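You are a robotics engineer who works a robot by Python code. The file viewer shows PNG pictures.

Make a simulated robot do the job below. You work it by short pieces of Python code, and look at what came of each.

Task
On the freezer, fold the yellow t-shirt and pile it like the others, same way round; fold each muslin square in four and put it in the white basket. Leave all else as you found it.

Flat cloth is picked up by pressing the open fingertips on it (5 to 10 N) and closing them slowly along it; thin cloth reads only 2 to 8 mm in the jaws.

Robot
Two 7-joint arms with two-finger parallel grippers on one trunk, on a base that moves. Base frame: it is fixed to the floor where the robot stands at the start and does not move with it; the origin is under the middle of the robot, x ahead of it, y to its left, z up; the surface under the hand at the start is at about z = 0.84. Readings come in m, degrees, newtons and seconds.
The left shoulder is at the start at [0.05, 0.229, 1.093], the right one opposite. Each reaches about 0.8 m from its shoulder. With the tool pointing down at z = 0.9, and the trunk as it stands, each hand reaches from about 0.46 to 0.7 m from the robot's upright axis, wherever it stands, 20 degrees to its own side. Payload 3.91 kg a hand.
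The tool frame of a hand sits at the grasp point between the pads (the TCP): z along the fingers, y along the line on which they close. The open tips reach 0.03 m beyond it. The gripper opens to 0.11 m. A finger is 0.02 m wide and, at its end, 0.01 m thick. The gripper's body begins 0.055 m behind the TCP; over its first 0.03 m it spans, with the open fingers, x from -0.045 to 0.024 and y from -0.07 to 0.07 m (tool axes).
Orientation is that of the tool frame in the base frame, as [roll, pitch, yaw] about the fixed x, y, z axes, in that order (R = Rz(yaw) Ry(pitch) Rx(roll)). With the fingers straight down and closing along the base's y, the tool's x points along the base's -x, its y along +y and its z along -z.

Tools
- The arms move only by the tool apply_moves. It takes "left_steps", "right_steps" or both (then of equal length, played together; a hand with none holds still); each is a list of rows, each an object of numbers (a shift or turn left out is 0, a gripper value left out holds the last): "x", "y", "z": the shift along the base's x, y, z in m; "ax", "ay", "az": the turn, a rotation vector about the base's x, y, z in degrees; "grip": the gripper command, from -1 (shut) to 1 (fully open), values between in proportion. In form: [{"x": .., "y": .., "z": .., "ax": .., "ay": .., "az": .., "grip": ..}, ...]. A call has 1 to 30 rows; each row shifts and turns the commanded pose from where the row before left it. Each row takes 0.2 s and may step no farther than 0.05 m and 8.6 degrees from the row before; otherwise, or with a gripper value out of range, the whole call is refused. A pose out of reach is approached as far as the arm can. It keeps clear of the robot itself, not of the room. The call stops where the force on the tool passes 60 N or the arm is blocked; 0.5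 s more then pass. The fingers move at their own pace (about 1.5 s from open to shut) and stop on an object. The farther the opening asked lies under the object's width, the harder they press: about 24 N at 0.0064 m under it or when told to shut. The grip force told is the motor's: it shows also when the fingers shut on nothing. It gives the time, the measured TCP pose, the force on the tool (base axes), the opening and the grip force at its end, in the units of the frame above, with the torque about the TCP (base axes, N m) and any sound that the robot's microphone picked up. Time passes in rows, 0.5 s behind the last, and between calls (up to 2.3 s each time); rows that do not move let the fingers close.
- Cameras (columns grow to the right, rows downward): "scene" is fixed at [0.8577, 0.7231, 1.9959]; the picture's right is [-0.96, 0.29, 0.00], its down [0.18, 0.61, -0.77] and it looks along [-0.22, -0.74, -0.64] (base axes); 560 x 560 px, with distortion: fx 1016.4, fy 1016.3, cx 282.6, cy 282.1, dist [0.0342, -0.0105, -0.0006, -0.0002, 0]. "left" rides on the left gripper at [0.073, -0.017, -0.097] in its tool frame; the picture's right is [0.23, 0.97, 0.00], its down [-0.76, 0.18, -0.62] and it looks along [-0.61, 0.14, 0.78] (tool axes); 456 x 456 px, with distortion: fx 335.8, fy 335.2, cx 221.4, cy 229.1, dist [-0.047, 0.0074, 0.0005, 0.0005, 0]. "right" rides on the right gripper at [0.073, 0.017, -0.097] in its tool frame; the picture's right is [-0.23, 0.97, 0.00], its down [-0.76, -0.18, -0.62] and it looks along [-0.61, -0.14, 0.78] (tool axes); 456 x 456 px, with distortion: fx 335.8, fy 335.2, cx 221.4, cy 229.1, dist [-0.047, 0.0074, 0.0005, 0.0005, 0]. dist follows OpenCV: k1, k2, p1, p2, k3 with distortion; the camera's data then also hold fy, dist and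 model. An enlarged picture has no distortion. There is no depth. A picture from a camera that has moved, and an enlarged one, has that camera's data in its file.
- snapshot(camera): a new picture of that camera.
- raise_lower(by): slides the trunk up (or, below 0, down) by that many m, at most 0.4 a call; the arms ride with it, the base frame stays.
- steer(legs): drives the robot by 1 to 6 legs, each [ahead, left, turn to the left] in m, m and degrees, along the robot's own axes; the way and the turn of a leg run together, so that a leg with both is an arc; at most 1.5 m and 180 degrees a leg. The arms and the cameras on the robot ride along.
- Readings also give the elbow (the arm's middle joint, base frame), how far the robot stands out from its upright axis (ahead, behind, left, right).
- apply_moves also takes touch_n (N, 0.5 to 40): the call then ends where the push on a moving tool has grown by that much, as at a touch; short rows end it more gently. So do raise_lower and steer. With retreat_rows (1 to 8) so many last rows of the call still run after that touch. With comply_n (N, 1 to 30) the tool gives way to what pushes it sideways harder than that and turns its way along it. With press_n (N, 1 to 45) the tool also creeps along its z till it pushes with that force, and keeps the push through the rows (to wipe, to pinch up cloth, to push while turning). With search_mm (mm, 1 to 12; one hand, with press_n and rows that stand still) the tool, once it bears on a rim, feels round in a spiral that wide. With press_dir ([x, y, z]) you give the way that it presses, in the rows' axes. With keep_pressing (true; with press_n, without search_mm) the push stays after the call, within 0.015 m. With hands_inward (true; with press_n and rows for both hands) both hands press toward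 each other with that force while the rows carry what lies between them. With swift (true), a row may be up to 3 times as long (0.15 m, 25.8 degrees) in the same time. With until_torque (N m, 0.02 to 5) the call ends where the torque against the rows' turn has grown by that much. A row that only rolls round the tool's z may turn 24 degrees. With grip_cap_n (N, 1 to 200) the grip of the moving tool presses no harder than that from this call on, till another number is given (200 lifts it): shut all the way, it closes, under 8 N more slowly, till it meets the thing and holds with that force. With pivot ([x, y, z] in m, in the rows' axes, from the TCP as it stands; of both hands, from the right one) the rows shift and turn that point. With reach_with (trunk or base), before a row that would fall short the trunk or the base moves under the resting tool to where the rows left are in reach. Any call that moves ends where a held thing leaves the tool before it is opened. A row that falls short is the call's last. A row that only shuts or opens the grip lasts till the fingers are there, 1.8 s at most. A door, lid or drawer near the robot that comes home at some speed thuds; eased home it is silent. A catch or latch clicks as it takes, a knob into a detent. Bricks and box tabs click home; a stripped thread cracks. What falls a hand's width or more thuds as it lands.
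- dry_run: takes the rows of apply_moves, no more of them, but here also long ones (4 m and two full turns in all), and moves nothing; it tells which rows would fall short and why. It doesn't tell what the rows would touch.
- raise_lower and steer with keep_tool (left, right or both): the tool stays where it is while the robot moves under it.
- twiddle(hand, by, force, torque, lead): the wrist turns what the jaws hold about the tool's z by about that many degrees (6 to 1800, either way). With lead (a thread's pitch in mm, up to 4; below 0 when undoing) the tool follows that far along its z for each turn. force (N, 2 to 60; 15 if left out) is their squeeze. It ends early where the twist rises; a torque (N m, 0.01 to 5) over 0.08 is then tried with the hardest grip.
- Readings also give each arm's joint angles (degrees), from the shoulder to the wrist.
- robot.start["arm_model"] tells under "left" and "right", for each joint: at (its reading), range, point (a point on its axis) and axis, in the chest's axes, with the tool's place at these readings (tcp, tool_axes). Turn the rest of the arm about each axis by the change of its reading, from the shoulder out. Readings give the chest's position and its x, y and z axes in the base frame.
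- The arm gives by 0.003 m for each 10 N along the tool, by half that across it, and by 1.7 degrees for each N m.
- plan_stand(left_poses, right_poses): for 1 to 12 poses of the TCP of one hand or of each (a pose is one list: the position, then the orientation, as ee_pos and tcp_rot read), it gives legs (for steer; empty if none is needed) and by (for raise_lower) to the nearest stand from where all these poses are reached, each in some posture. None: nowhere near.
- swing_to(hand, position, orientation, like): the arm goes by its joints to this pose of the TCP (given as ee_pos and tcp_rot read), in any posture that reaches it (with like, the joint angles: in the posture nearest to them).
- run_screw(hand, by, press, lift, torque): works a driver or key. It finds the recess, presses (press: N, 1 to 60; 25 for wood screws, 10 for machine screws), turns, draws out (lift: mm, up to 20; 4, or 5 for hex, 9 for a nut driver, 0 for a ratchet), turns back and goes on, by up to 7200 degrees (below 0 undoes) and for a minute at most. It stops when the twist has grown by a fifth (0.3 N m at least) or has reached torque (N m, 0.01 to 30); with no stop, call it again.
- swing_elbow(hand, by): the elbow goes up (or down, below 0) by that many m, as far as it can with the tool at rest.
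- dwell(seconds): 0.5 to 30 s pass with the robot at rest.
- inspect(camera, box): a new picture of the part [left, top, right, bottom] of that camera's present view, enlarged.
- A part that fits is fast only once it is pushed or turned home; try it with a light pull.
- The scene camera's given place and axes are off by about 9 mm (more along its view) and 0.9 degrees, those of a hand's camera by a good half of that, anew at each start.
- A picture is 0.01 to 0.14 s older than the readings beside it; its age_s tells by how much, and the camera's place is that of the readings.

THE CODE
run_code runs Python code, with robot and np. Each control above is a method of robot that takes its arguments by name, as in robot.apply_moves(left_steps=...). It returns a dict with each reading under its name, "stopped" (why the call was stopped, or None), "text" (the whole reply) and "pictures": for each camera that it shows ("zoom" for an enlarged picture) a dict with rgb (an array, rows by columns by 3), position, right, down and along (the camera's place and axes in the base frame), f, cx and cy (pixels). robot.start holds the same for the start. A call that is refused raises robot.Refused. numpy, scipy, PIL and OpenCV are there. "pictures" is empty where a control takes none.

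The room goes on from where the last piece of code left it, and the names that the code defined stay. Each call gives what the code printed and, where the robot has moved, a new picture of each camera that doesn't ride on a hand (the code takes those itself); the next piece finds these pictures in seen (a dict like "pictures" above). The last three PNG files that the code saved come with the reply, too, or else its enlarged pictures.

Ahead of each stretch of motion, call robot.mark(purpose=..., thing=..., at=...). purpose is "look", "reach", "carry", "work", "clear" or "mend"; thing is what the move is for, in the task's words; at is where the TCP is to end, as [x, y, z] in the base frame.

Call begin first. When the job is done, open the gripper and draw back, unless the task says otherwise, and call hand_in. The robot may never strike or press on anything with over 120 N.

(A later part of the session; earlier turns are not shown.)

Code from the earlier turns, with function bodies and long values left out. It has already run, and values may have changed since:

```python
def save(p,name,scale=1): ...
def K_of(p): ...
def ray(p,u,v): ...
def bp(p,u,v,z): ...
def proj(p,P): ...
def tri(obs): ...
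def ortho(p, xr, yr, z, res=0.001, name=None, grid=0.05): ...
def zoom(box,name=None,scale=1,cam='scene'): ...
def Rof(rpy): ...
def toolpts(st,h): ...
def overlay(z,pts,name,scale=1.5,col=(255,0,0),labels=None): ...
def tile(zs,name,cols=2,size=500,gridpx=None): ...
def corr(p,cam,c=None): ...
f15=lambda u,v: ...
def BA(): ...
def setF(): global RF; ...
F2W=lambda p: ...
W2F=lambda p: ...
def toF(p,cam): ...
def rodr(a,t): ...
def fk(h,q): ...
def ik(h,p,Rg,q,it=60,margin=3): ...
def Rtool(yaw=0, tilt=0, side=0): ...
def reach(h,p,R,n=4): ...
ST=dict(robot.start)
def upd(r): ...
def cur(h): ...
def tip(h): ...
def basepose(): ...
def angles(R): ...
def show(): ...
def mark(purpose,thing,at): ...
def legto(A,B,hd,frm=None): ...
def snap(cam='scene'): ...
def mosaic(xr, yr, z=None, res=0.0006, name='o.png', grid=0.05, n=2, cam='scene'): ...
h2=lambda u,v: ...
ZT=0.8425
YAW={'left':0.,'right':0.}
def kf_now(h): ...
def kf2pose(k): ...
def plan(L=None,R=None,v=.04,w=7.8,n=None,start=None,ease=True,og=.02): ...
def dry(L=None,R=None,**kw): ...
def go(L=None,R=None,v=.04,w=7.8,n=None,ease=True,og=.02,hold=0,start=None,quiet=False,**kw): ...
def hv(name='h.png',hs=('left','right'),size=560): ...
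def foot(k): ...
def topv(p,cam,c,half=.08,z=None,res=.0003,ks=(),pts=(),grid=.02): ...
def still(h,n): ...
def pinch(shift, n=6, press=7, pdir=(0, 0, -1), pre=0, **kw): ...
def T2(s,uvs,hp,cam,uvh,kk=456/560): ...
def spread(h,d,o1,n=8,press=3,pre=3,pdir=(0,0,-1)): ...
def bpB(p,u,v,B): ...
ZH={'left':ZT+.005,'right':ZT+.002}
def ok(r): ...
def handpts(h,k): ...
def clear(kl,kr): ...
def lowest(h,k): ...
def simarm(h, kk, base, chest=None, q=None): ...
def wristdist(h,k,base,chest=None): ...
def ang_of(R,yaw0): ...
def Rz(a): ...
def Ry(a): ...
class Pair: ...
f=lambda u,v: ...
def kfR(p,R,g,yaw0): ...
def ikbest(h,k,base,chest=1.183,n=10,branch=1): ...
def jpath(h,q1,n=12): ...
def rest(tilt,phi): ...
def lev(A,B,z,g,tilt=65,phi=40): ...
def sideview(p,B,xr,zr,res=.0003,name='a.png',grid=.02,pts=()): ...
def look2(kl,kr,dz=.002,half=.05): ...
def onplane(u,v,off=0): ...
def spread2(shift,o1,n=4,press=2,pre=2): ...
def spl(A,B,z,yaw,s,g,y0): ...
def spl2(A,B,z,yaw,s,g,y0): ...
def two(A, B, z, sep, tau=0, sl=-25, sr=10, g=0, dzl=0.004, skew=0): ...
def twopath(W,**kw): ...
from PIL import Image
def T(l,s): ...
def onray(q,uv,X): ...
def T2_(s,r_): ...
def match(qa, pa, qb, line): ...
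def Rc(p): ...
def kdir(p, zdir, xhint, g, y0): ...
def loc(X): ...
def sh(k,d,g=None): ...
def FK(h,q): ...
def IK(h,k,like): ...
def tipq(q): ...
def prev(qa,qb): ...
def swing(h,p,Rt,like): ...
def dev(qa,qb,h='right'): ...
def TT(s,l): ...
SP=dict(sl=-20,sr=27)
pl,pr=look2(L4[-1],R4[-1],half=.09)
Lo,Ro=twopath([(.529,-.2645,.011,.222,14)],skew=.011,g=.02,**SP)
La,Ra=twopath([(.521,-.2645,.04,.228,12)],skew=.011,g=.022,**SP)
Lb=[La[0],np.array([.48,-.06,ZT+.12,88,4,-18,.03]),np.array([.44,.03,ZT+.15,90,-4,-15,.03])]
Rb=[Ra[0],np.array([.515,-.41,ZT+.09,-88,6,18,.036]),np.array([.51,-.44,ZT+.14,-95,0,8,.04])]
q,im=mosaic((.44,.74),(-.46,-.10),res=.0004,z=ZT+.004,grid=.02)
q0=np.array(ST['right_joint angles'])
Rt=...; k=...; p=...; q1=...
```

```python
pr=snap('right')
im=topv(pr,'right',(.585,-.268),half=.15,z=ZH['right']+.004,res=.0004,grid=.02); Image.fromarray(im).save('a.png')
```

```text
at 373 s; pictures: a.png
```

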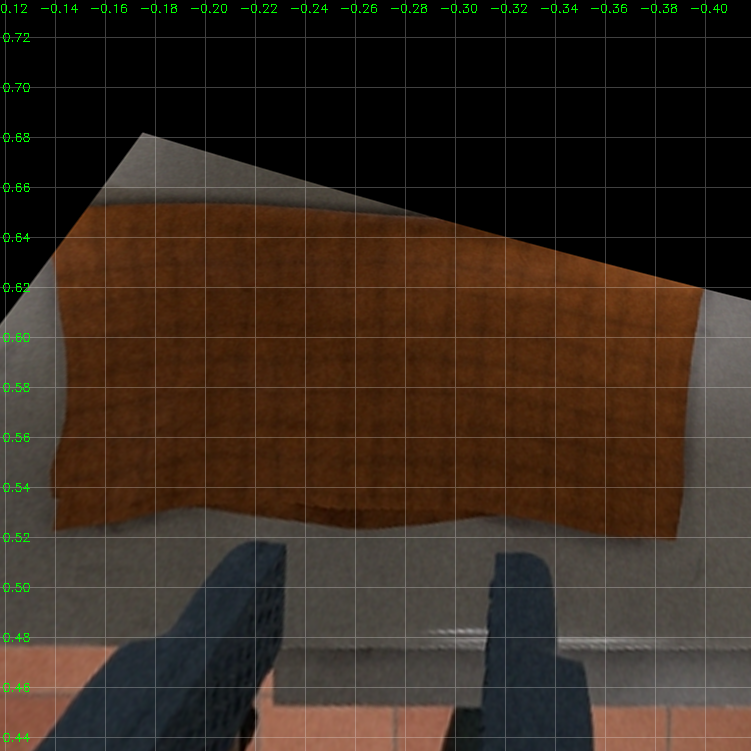

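```python
ka=np.array([.632,-.272,ZT+.05,-182,0,0,.022]); kb=np.array([.642,-.270,.858,-182,0,0,.022]); kc=np.array([.642,-.270,.843,-182,0,0,.022])
assert ok(dry(None,[ka,kb,kc]))
mark('work','orange muslin square: crease the first fold',kc[:3])
r=go(None,[ka,kb],quiet=True)
r=go(None,[kc],v=.004,touch_n=6)
kd=np.array([.638,-.270,.864,-182,0,0,.024]); ke=np.array([.596,-.2685,.866,-182,0,0,.042]); kf_=np.array([.586,-.268,.8525,-182,0,0,.042])
mark('reach','orange muslin square: middle of the strip',kf_[:3])
r=go(None,[kd,ke,kf_],v=.02,og=.012)
pr=snap('right'); z=zoom([240,260,370,390]); tile([pr,z],'a.png',size=700)
```

```text
N 6 every row is in reach
STOP t: 376.5
left_ee_pos: [0.4259, -0.1238, 1.0215]
left_tcp_rot: [176.3, -14.9, -111.0]
left_wrist_force: [0.2, 0.4, 0.0]
left_moment: [-0.03, 0.01, 0.02]
left_gripper_width: 0.0302
left_gripper_force: 0.1
left_joint angles: [126.4, 71.2, -124.7, 137.6, -71.1, 71.3, -33.3]
left_elbow: [0.388, 0.2079, 1.2441]
right_ee_pos: [0.503, -0.4818, 0.8764]
right_tcp_rot: [-179.9, -0.1, -23.0]
right_wrist_force: [-0.3, -0.3, 1.1]
right_moment: [0.01, 0.0, 0.0]
right_gripper_width: 0.0216
right_gripper_force: 0.1
right_joint angles: [71.2, 27.8, -85.3, 89.9, -106.7, 85.6, 66.7]
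right_elbow: [0.2729, -0.674, 
t 376.5 stopped stopped in row 5 (right hand): the force on the tool changed by as much as was asked; the commanded pose now lies on the row's line, as far along as the tool got base [ 0.16  -0.188  2.7  ] chest 1.1844 out [0.58, 0.3, 0.58, 0.42]
  left tip [0.44   0.0294 0.9926] ang [ 90.   -3.7 -14.9] F [0.  0.4 0. ] w 0.0302 gf 0.1 q [126.4, 71.2, -124.7, 137.6, -71.1, 71.3, -33.3] el [0.29 0.33 1.24]
  right tip [ 0.6423 -0.2695  0.8464] ang [1.78e+02 1.00e-01 1.00e-01] F [-0.2 -0.4  1.1] w 0.0216 gf 0.1 q [71.2, 27.8, -85.3, 89.9, -106.7, 85.6, 66.7] el [ 0.5  -0.53  1.09]
t 378.1 stopped None base [ 0.16  -0.188  2.7  ] chest 1.1844 out [0.52, 0.3, 0.58, 0.43]
  left tip [0.4401 0.0294 0.9926] ang [ 90.   -3.7 -14.9] F [-0.2  0.5 -0.1] w 0.0302 gf 0.1 q [126.4, 71.2, -124.7, 137.6, -71.1, 71.3, -33.3] el [0.29 0.33 1.24]
  right tip [ 0.5852 -0.2681  0.8521] ang [178.   -0.4   0.2] F [ 0.1 -0.5 -0.2] w 0.0423 gf 0.0 q [69.7, 31.9, -85.8, 103.5, -107.8, 87.5, 76.0] el [ 0.49 -0.55  1.09]
at 378 s; pictures: scene, a.png
```

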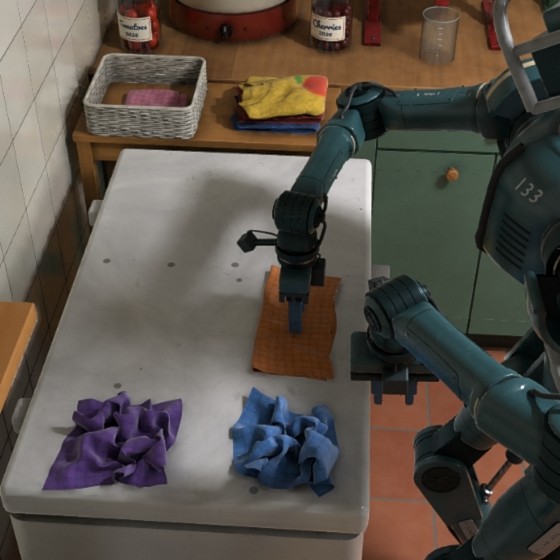

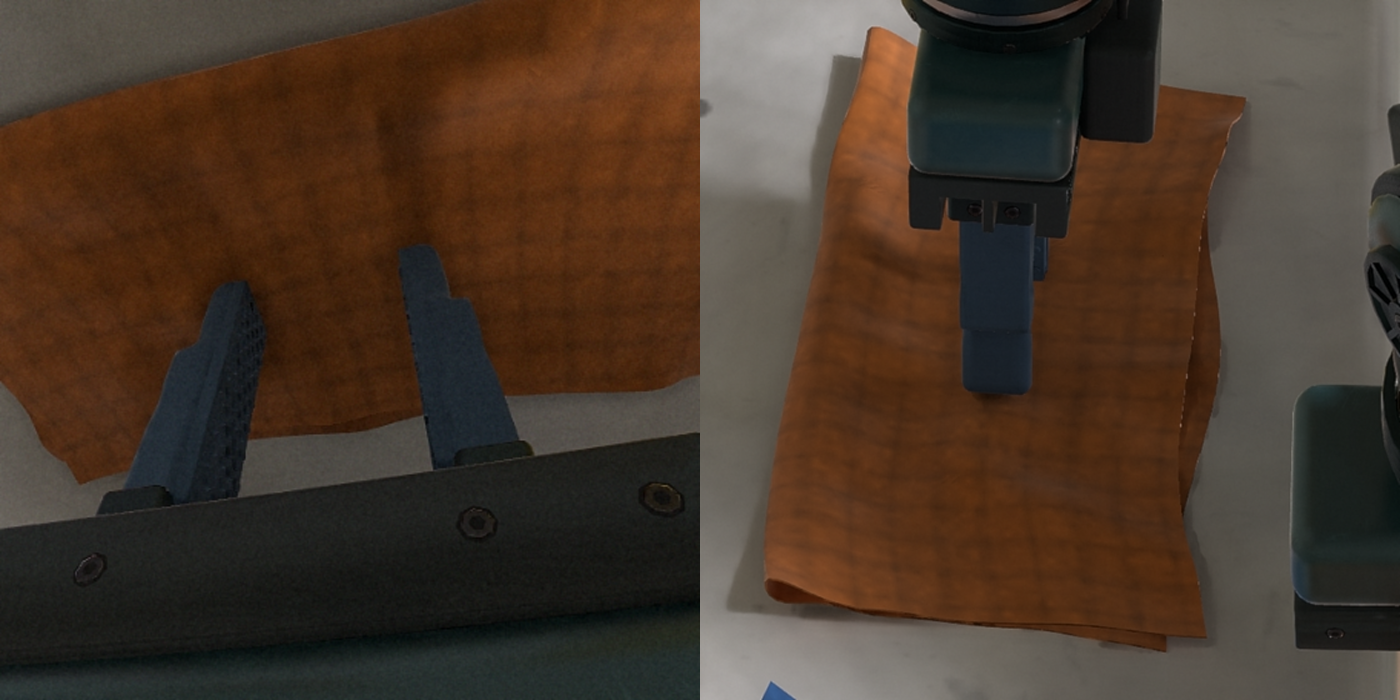

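```python
mark('work','orange muslin square: second fold',kf_[:3]+[0,0,.15])
r=pinch({'right':(0,0)},n=6,pre=3,press=9,grip_cap_n=200)
print(r['text'][-700:])
pr=snap('right'); z=zoom([240,260,370,390]); tile([pr,z],'a.png',size=700)
```

```text
t 386.3 stopped None base [ 0.16  -0.188  2.7  ] chest 1.1844 out [0.52, 0.3, 0.58, 0.43]
  left tip [0.4397 0.0294 0.9928] ang [ 90.   -3.7 -14.9] F [-0.1  0.4 -0.2] w 0.0302 gf 0.1 q [126.4, 71.2, -124.7, 137.6, -71.1, 71.3, -33.3] el [0.29 0.33 1.24]
  right tip [ 0.5861 -0.2681  0.8468] ang [178.    0.    0.2] F [ 0.5 -1.5  8.1] w 0.0059 gf 3.1 q [69.1, 31.7, -86.0, 103.1, -108.8, 86.9, 75.8] el [ 0.49 -0.55  1.09]
388, 0.2079, 1.2441]
right_ee_pos: [0.4511, -0.4604, 0.8768]
right_tcp_rot: [-179.8, 0.0, -23.0]
right_wrist_force: [-0.1, -1.6, 8.1]
right_mean force: [-0.34, -1.24, 8.6]
right_moment: [0.01, -0.02, -0.01]
right_gripper_width: 0.0059
right_gripper_force: 3.1
right_joint angles: [69.1, 31.7, -86.0, 103.1, -108.8, 86.9, 75.8]
right_elbow: [0.256, -0.6879, 1.0881]
right joints allow a turn about the tool's z of: [100.0, -250.0]
trunk travel left (down, up): [-0.404, 0.099]
robot x, y, heading: [0.0822, -0.2327, -18.3]
stands out: [0.52, 0.3, 0.58, 0.43]
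chest position: [0.0822, -0.2354, 1.1844]
chest axes: [[0.949, -0.3152, 0.0006], [0.3152, 0.949, 0.0], [-0.0006, 0.0002, 1.0]]
stops so far: 1
at 386 s; pictures: scene, a.png
```

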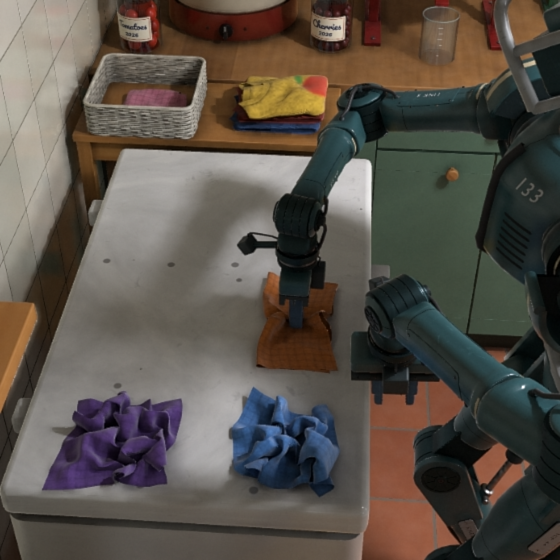

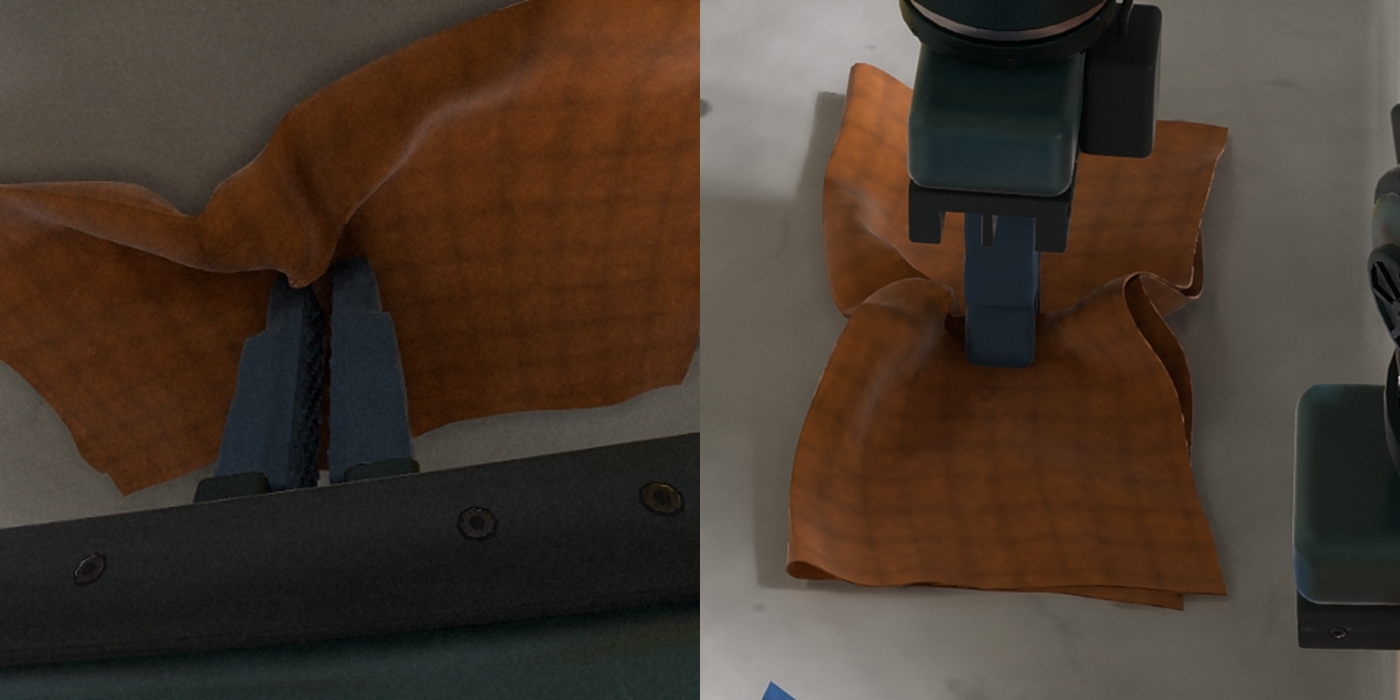

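```python
r=upd(robot.apply_moves(right_steps=[dict(grip=-1)]*3,grip_cap_n=20)); show()
```

```text
t 387.2 stopped None base [ 0.16  -0.188  2.7  ] chest 1.1844 out [0.52, 0.3, 0.58, 0.43]
  left tip [0.4397 0.0295 0.9928] ang [ 90.   -3.7 -14.9] F [0.  0.5 0. ] w 0.0302 gf 0.1 q [126.4, 71.2, -124.7, 137.6, -71.1, 71.3, -33.3] el [0.29 0.33 1.24]
  right tip [ 0.5863 -0.2679  0.8468] ang [ 1.78e+02 -1.00e-01  3.00e-01] F [-1.1  0.2  8. ] w 0.0022 gf 23.7 q [69.1, 31.8, -86.0, 103.0, -108.6, 86.8, 75.7] el [ 0.48 -0.55  1.09]
at 387 s; pictures: scene
```

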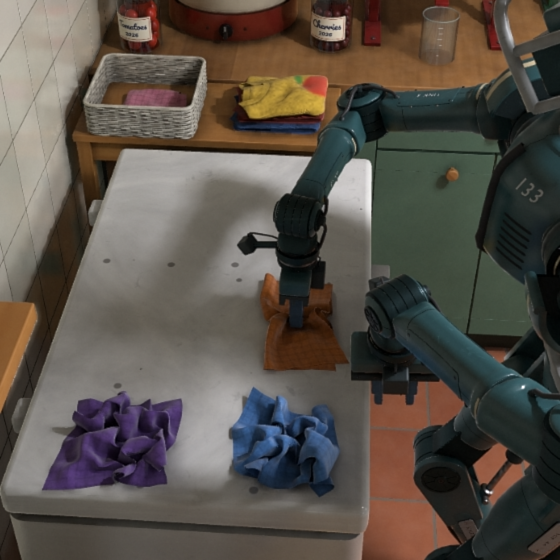

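```python
pr0=snap('right'); z0=zoom([240,260,370,390])
k=np.array([.586,-.268,ZT+.04,-182,0,0,0])
r=go(None,[k],v=.012,hold=1)
pr=snap('right'); z=zoom([240,260,370,390]); tile([pr0,z0,pr,z],'a.png',size=700)
```

```text
t 388.3 stopped None base [ 0.16  -0.188  2.7  ] chest 1.1844 out [0.52, 0.3, 0.58, 0.44]
  left tip [0.4401 0.0294 0.9928] ang [ 90.   -3.7 -14.9] F [0.1 0.4 0. ] w 0.0302 gf 0.0 q [126.5, 71.2, -124.7, 137.6, -71.0, 71.3, -33.3] el [0.29 0.33 1.24]
  right tip [ 0.5853 -0.2688  0.8786] ang [ 1.779e+02 -1.000e-01 -3.000e-01] F [-0.1 -0.4 -0.4] w 0.002 gf 23.8 q [72.0, 32.1, -84.0, 105.2, -105.5, 90.7, 77.0] el [ 0.49 -0.55  1.1 ]
at 388 s; pictures: scene, a.png
```

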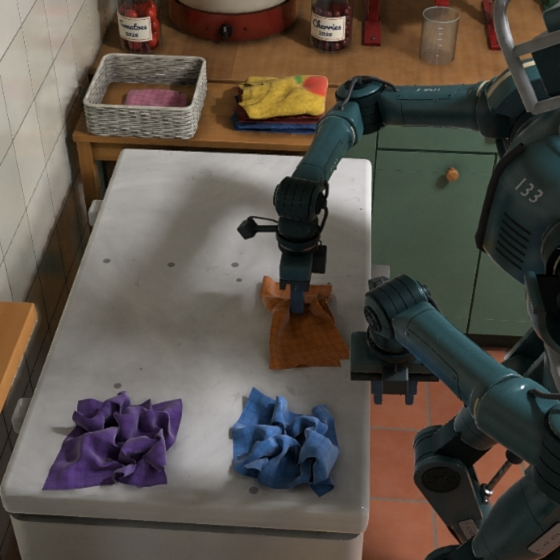

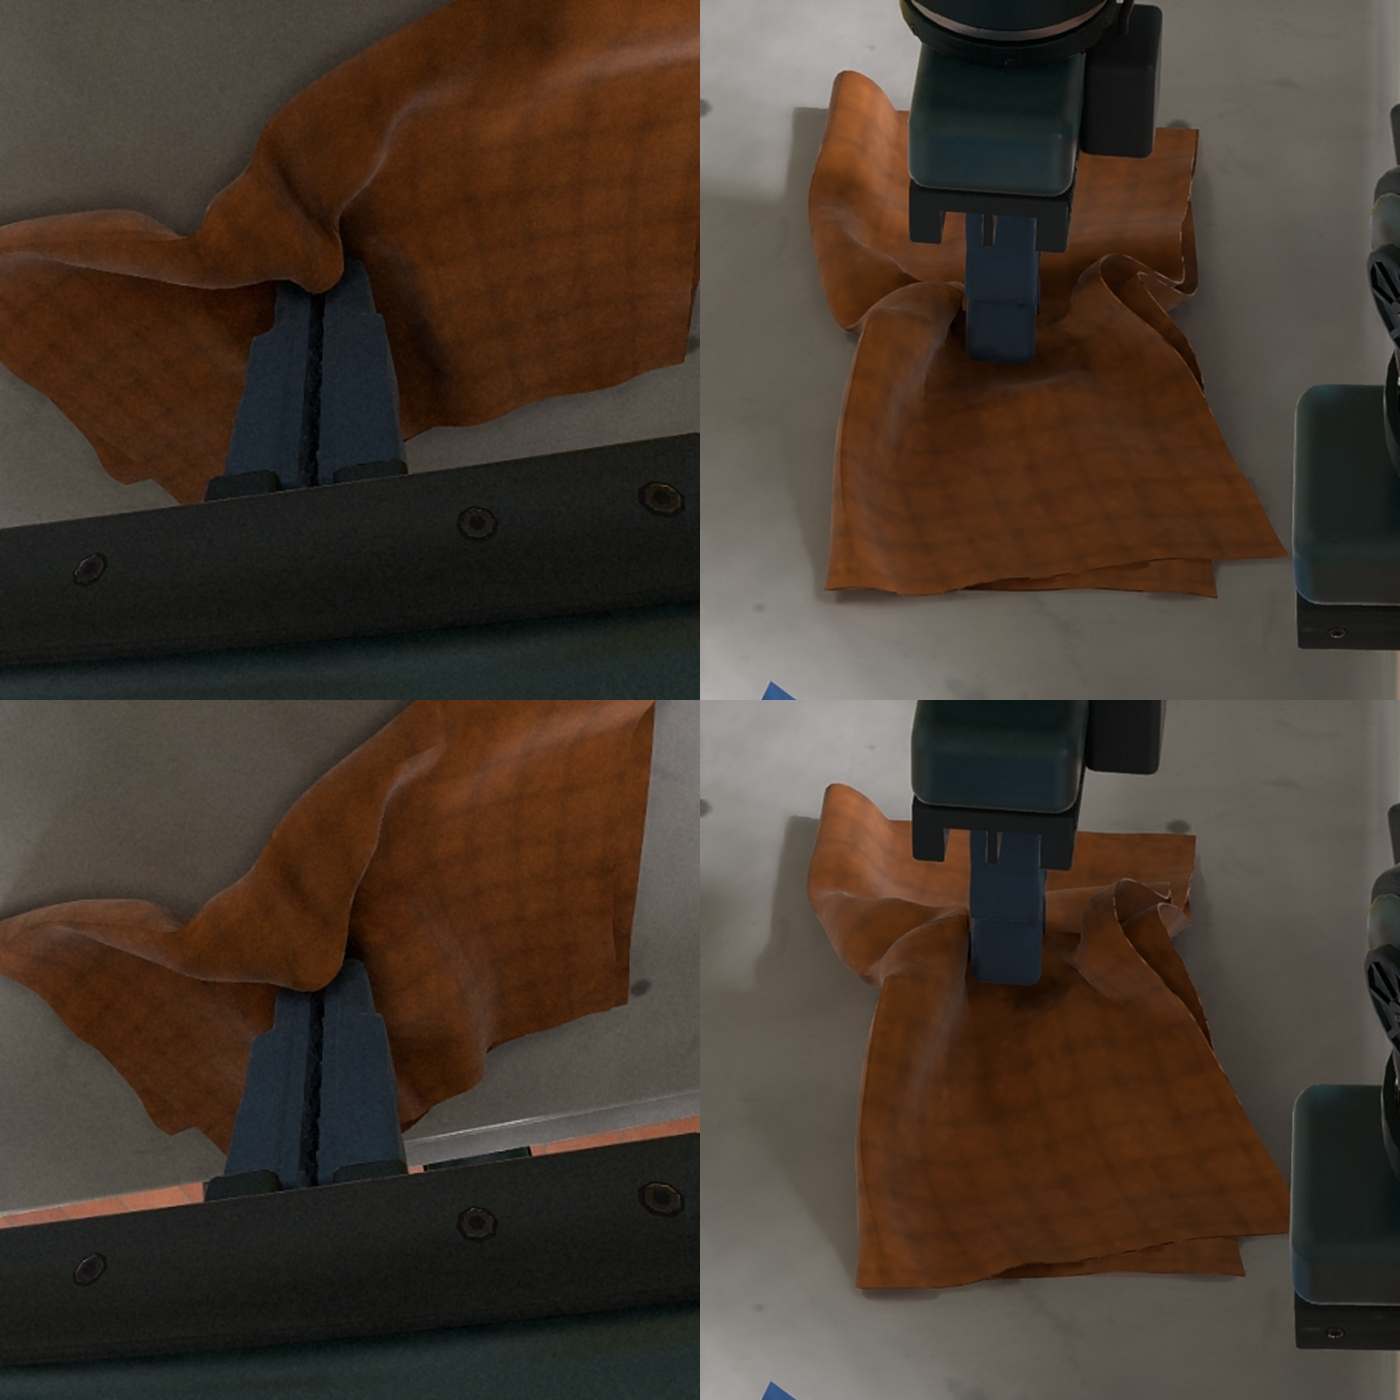

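```python
k2=np.array([.60,-.275,ZT+.15,-182,0,0,0])
mark('work','orange muslin square: second fold',k2[:3])
r=go(None,[k2],v=.02,hold=2)
pr=snap('right'); z=zoom([220,220,360,360]); tile([pr,z],'a.png',size=750)
```

```text
t 390.2 stopped None base [ 0.16  -0.188  2.7  ] chest 1.1844 out [0.53, 0.3, 0.58, 0.44]
  left tip [0.4401 0.0294 0.9926] ang [ 90.   -3.7 -14.9] F [0.1 0.4 0. ] w 0.0302 gf 0.1 q [126.4, 71.2, -124.7, 137.6, -71.1, 71.3, -33.3] el [0.29 0.33 1.24]
  right tip [ 0.5996 -0.2739  0.9926] ang [177.8  -0.2  -0.2] F [ 0.1 -0.3 -0.5] w 0.002 gf 24.1 q [82.7, 31.7, -75.9, 104.4, -93.4, 101.7, 76.4] el [ 0.5  -0.55  1.15]
at 390 s; pictures: scene, a.png
```

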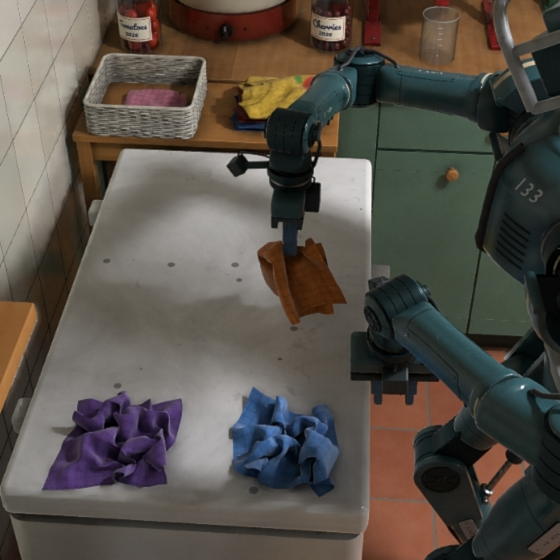

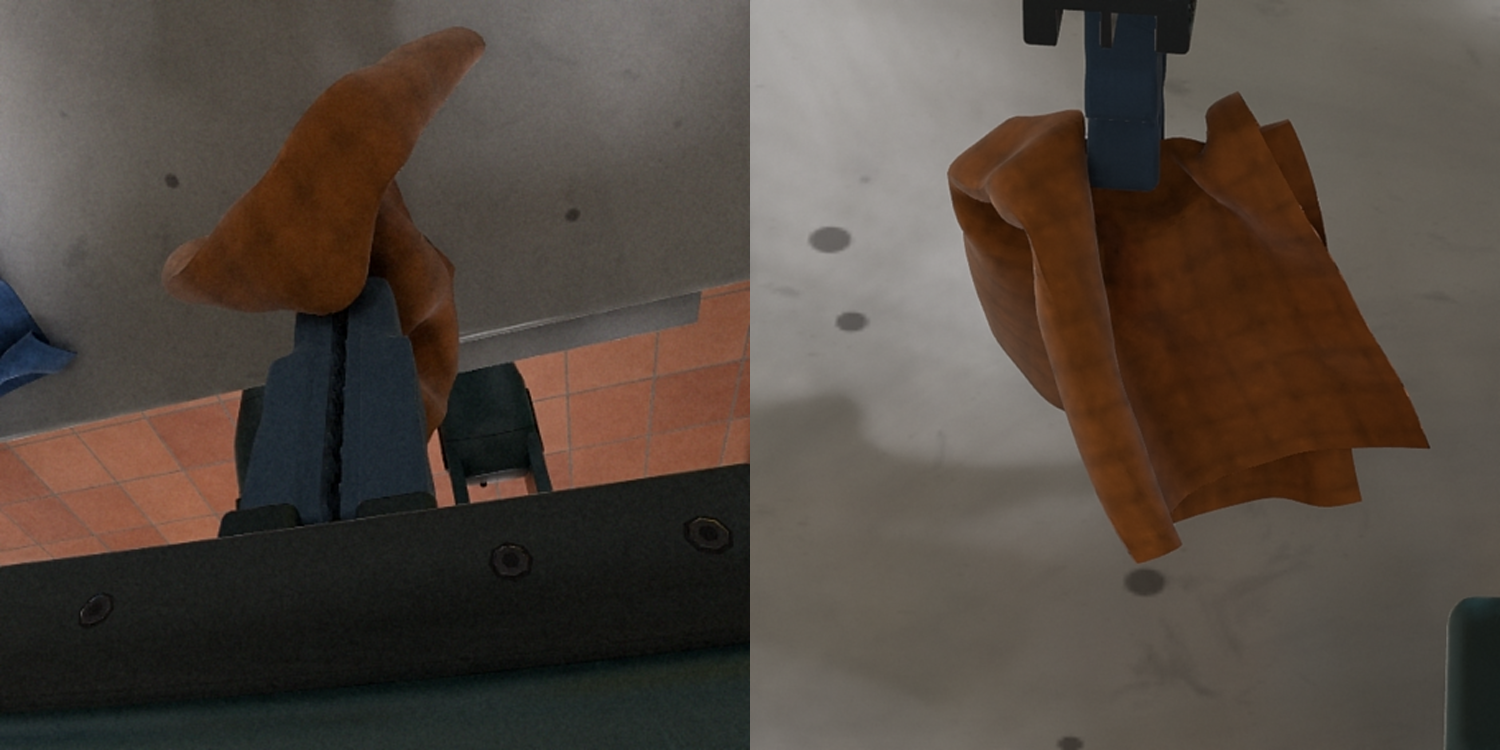

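```python
q=toF(z,'scene'); P=tip('right')
for B in(-.22,-.24,-.26,-.28,-.30):
    X=bpB(q,(1428-750)*560/750,447*560/750,B); Y=bpB(q,(1360-750)*560/750,500*560/750,B); print(np.round(X-[0,0,ZT],3),round(np.linalg.norm(X-P),3),np.round(Y-[0,0,ZT],3),round(np.linalg.norm(Y-P),3))
c0=bpB(q,(1428-750)*560/750,447*560/750,-.262)
Pn=np.array([.67,-.35,ZT+.30]); cn=Pn+Rz(-60)@(c0-P); print(cn-[0,0,ZT])
fd=np.array([.5,-.866,.2]); fd/=np.linalg.norm(fd)
Rm=[np.array([.635,-.31,ZT+.23,-210,0,0,0]),np.r_[Pn,-242,0,0,0]]
kp=kdir(cn-.07*fd+[0,0,.02],fd,(0,0,1),.024,90); kg=kdir(cn+.02*fd,fd,(0,0,1),.024,90)
Lm=[spl(.50,-.07,ZT+.18,15,-52,.026,90),kp]
print(np.round([kp,kg],3),clear(kg,Rm[-1]),lowest('left',kg)-ZT); r=dry(Lm+[kg],Rm+[Rm[-1]])
```

```text
[ 0.507 -0.22   0.094] 0.121 [ 0.526 -0.22   0.072] 0.121
[ 0.506 -0.24   0.076] 0.124 [ 0.525 -0.24   0.054] 0.126
[ 0.506 -0.26   0.059] 0.132 [ 0.525 -0.26   0.036] 0.137
[ 0.505 -0.28   0.041] 0.144 [ 0.525 -0.28   0.018] 0.152
[ 0.505 -0.3    0.023] 0.161 [ 0.525 -0.3   -0.   ] 0.17
[ 0.63320252 -0.26255311  0.20680837]
[[ 5.99000e-01 -2.03000e-01  1.05600e+00  8.35400e+01  2.93600e+01
  -1.03004e+02  2.40000e-02]
 [ 6.43000e-01 -2.80000e-01  1.05300e+00  8.35400e+01  2.93600e+01
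  -1.03004e+02  2.40000e-02]] 0.10961639899143338 0.11258431686371562
N 19 every row is in reach
at 390 s; pictures: scene
```

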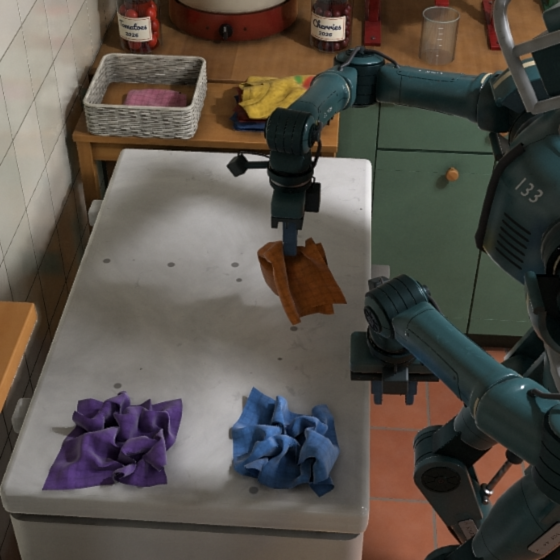

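```python
kp=kdir(cn-.08*fd+[.005,0,.02],fd,(0,0,1),.024,90); Lm=[spl(.50,-.07,ZT+.18,15,-52,.026,90),kp]
assert ok(dry(Lm,Rm))
mark('mend','orange muslin square: take a hanging corner',kp[:3])
r=go(Lm,Rm,hold=2)
pl=snap('left'); zs=zoom([195,125,315,245]); zl=zoom([140,0,360,220],cam='left'); tile([zs,zl],'a.png',size=800)
```

```text
N 13 every row is in reach
t 393.8 stopped None base [ 0.16  -0.188  2.7  ] chest 1.1839 out [0.56, 0.3, 0.49, 0.45]
  left tip [ 0.5983 -0.1942  1.0541] ang [  83.5   29.4 -102.9] F [ 0.3  0.6 -0.5] w 0.0241 gf 0.0 q [25.8, 39.3, -50.8, 119.9, -50.8, 4.0, -83.1] el [0.31 0.23 0.96]
  right tip [ 0.6704 -0.3504  1.1424] ang [118.1   0.6  -0. ] F [-0.  -0.2 -0.4] w 0.002 gf 23.6 q [112.4, 35.0, -91.0, 82.5, -73.6, 103.7, 113.8] el [ 0.47 -0.57  1.28]
at 394 s; pictures: scene, a.png
```

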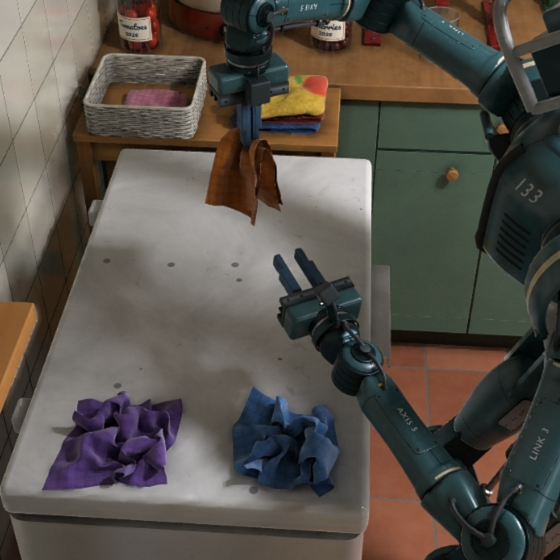

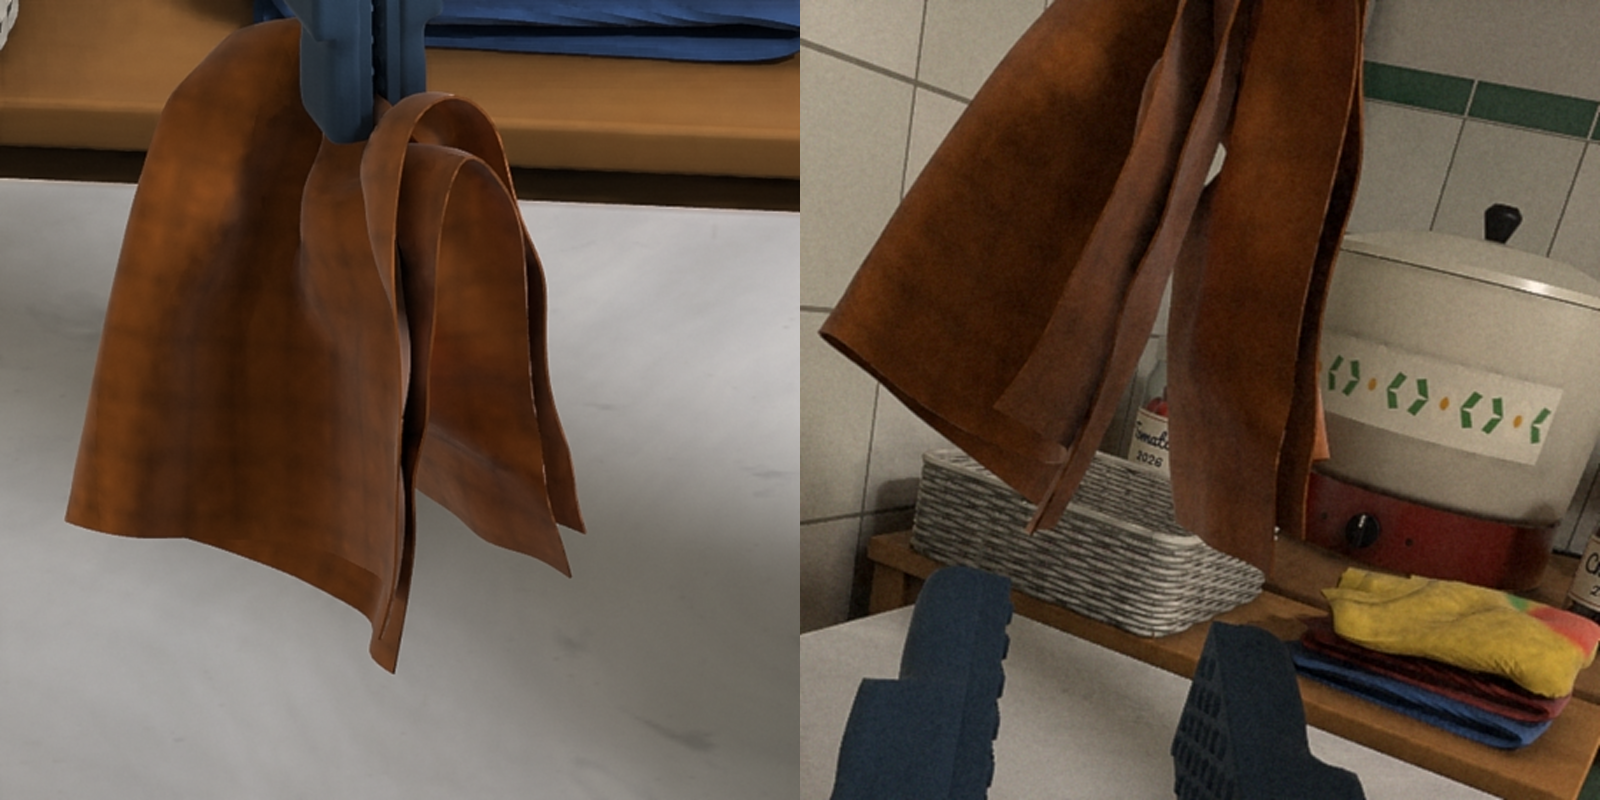

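```python
zs=zoom([195,125,315,245]); zl=zoom([140,0,360,220],cam='left'); tile([zs,zl],'a.png',size=800)
qs=toF(zs,'scene'); ql=toF(zl,'left'); P=tip('right'); u=np.array([.883,.469,0]); vv=np.array([.469,-.883,0])
for nm,s_,l_ in (('Lfold',(66,520),(820,333)),('Llow',(393,673),(1030,533)),('Ltop',(382,640),(995,408)),('Rin',(570,577),(1272,570)),('Rout',(585,533),(1305,540)),('Rhem',(470,535),(1176,520))):
    X,e=TT(s_,l_); D=X-P; print(nm,np.round([D@u,D@vv,D[2]],3),np.round(e[0],4),round(np.linalg.norm(D),3))
pr=snap('right'); tile([pr],'b.png',cols=1,size=700)
```

```text
Lfold [ 0.079 -0.015 -0.078] 0.0035 0.113
Llow [ 0.023 -0.077 -0.098] 0.003 0.127
Ltop [ 0.033 -0.095 -0.073] 0.0027 0.125
Rin [-0.03  -0.062 -0.097] 0.003 0.119
Rout [-0.036 -0.056 -0.09 ] 0.0029 0.113
Rhem [-0.012 -0.04  -0.095] 0.001 0.104
at 394 s; pictures: a.png, b.png
```

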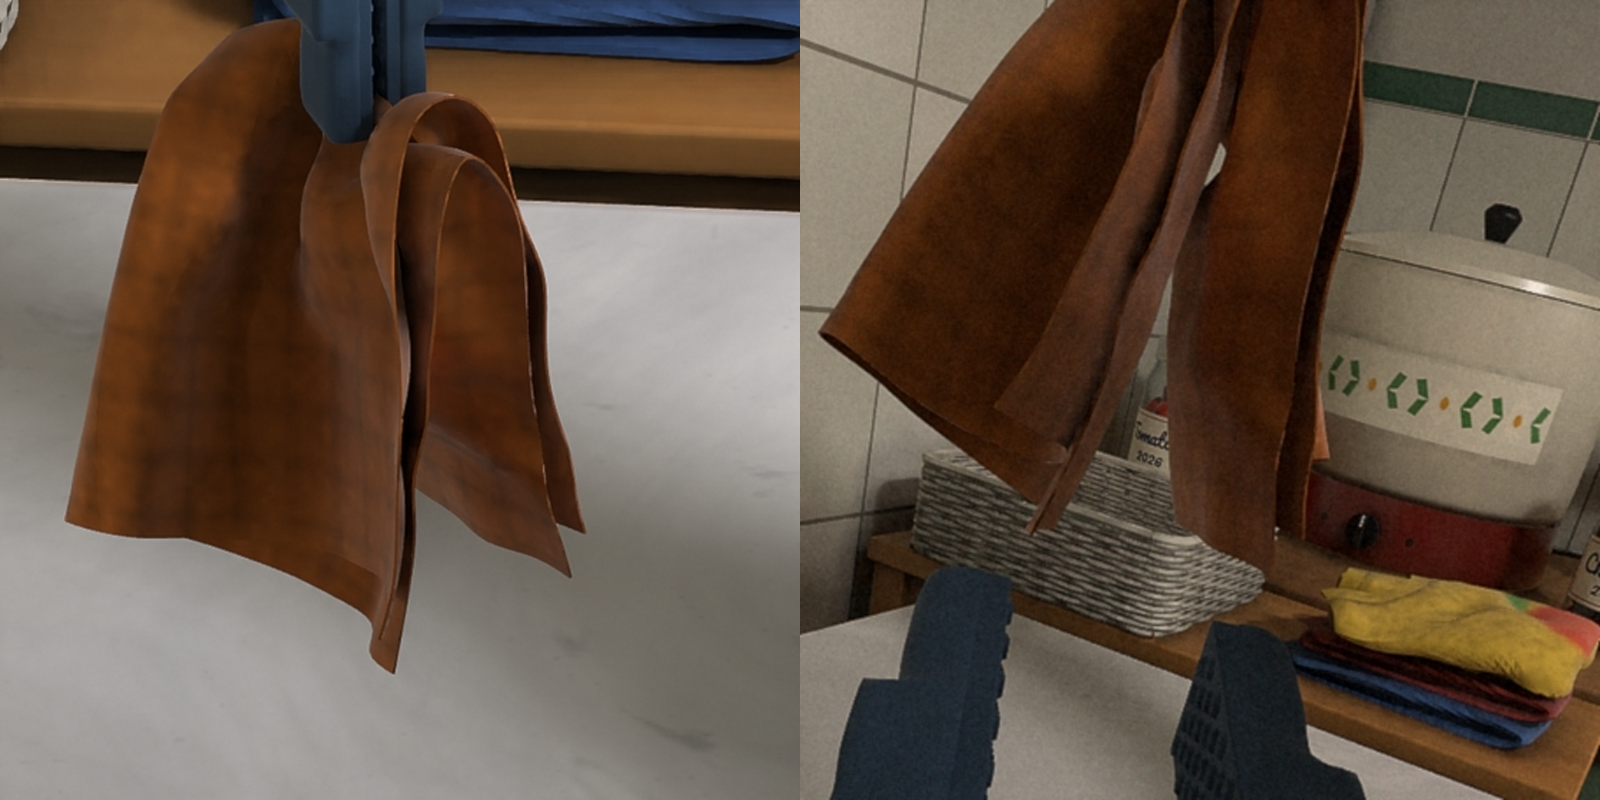

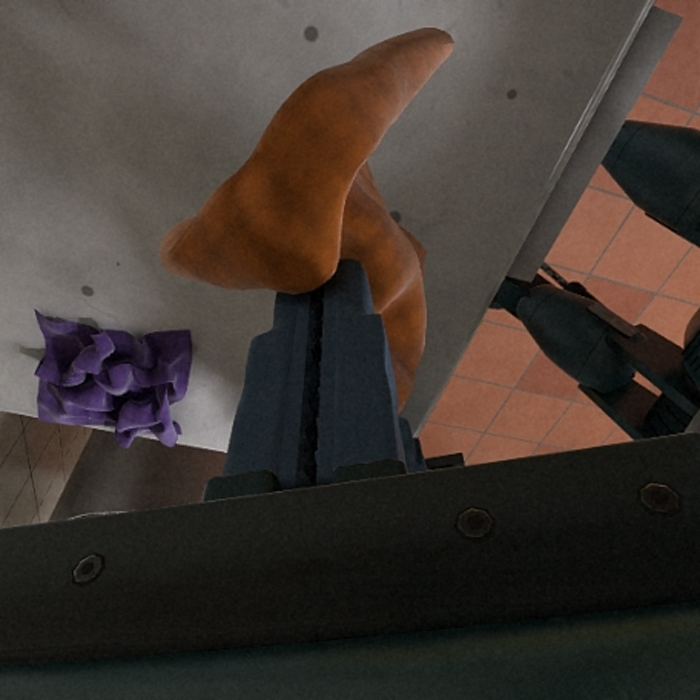

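```python
def rel(Pz,du,dv,dz,pitch,g,Pxy=(.66,-.36)):
    Pp=np.array([Pxy[0],Pxy[1],ZT+Pz]); f=vv*np.cos(np.radians(pitch))-np.array([0,0,np.sin(np.radians(pitch))])
    return kdir(Pp+du*u+dv*vv+[0,0,dz],f,(0,0,1),g,90), np.r_[Pp,-242,0,0,0]
S=[rel(.21,-.002,-.135,-.07,5,0.),rel(.135,-.002,-.10,-.068,20,0.),rel(.118,.001,-.022,-.076,23,0.)]
S2=[rel(.114,.001,-.022,-.074,23,.07),rel(.075,.001,-.03,-.043,23,.085),rel(.05,.001,-.12,-.01,23,.06)]
print([(round(clear(a,b),3),round(lowest('left',a)-ZT,3)) for a,b in S+S2])
assert ok(dry([a for a,b in S+S2],[b for a,b in S+S2]))
mark('mend','orange muslin square: lay the strip open again',S[-1][0][:3])
r=go([a for a,b in S],[b for a,b in S],v=.03,hold=1)
pl=snap('left'); zs=zoom([200,190,330,320]); tile([zs,pl],'a.png',size=800)
```

```text
[(np.float64(0.143), np.float64(0.1)), (np.float64(0.11), np.float64(0.054)), (np.float64(0.056), np.float64(0.034)), (np.float64(0.055), np.float64(0.032)), (np.float64(0.053), np.float64(0.024)), (np.float64(0.111), np.float64(0.032))]
N 15 every row is in reach
t 396.2 stopped None base [ 0.16  -0.188  2.7  ] chest 1.1843 out [0.55, 0.3, 0.35, 0.48]
  left tip [ 0.6507 -0.3406  0.8841] ang [101.7  25.9 -64.7] F [ 0.3  0.7 -0.4] w 0.0 gf 18.8 q [73.9, 12.9, -110.3, 89.7, -15.3, -17.2, -84.3] el [0.49 0.1  1.09]
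  right tip [ 0.66   -0.3604  0.9603] ang [ 1.18e+02 -1.00e-01 -2.00e-01] F [ 0.  -0.4 -0.5] w 0.002 gf 24.4 q [96.1, 41.3, -99.1, 94.9, -85.9, 84.8, 117.7] el [ 0.48 -0.59  1.21]
at 396 s; pictures: scene, a.png
```

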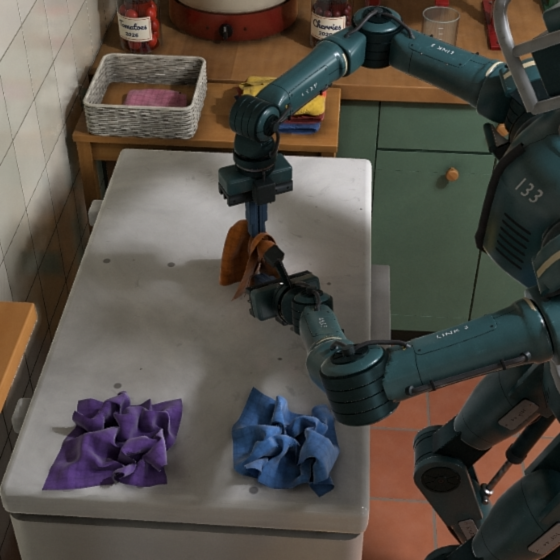

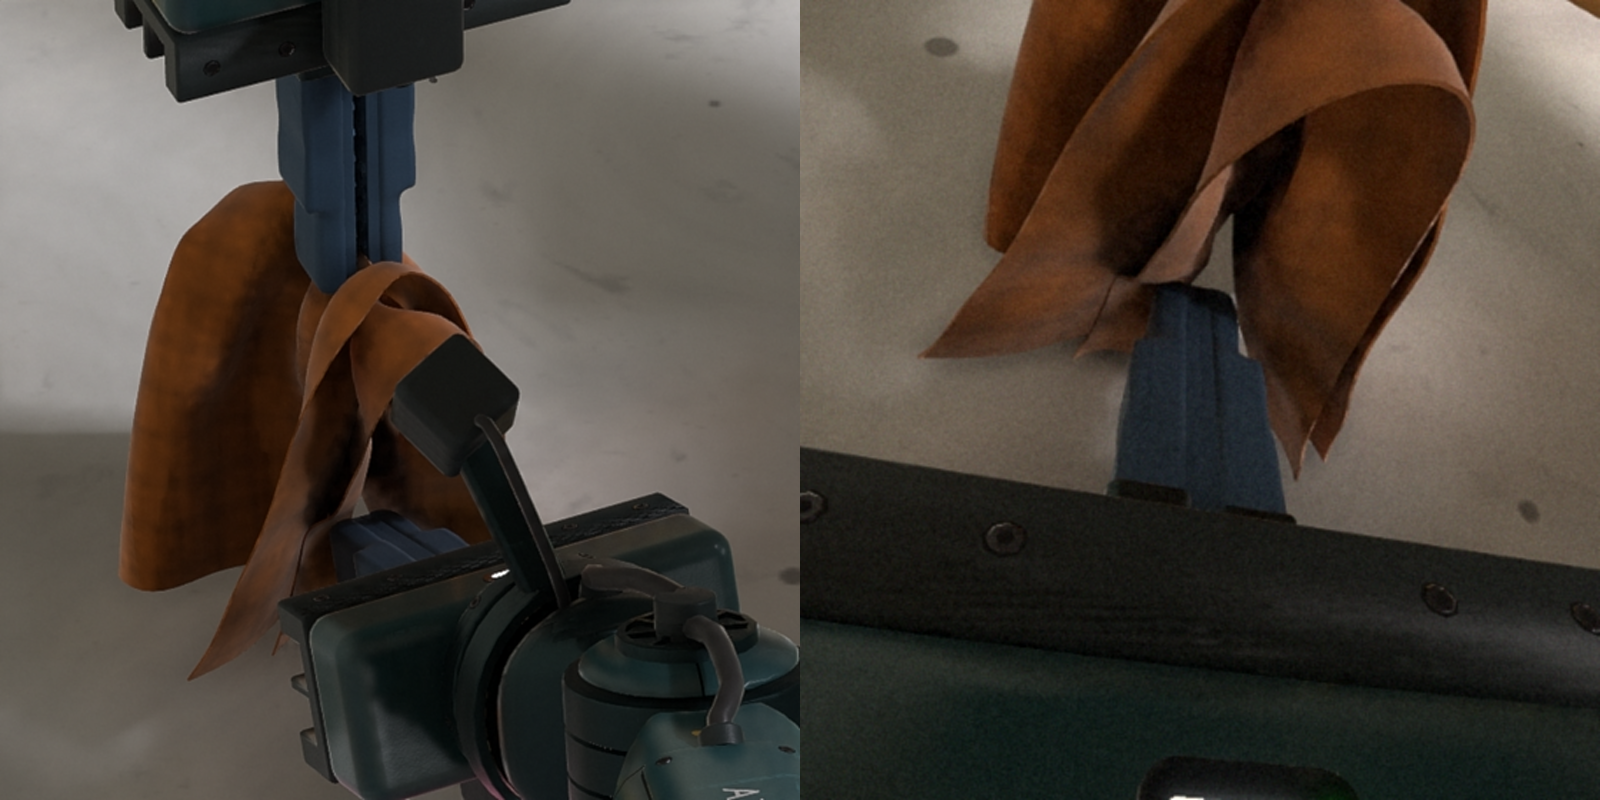

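```python
S2=[rel(.114,.001,-.022,-.076,23,.06),rel(.08,.001,-.022,-.049,23,.085)]
assert ok(dry([a for a,b in S2],[b for a,b in S2]))
mark('mend','orange muslin square: lay the strip open again',S2[-1][1][:3])
r=go([a for a,b in S2],[b for a,b in S2],v=.012,og=.014,hold=1)
pl=snap('left'); zs=zoom([190,190,340,340]); tile([zs,pl],'a.png',size=800)
```

```text
N 6 every row is in reach
t 399.3 stopped None base [ 0.16  -0.188  2.7  ] chest 1.1843 out [0.55, 0.3, 0.34, 0.48]
  left tip [ 0.6505 -0.3399  0.8738] ang [101.9  25.4 -64.1] F [ 0.3  0.8 -0.5] w 0.0855 gf 0.0 q [72.8, 12.6, -110.5, 88.4, -15.9, -16.3, -84.4] el [0.49 0.1  1.09]
  right tip [ 0.6598 -0.36    0.9223] ang [ 1.18e+02 -1.00e-01 -2.00e-01] F [-0.2 -0.4 -0.5] w 0.002 gf 23.9 q [92.2, 40.9, -100.6, 94.5, -89.0, 80.9, 117.9] el [ 0.48 -0.59  1.19]
at 399 s; pictures: scene, a.png
```

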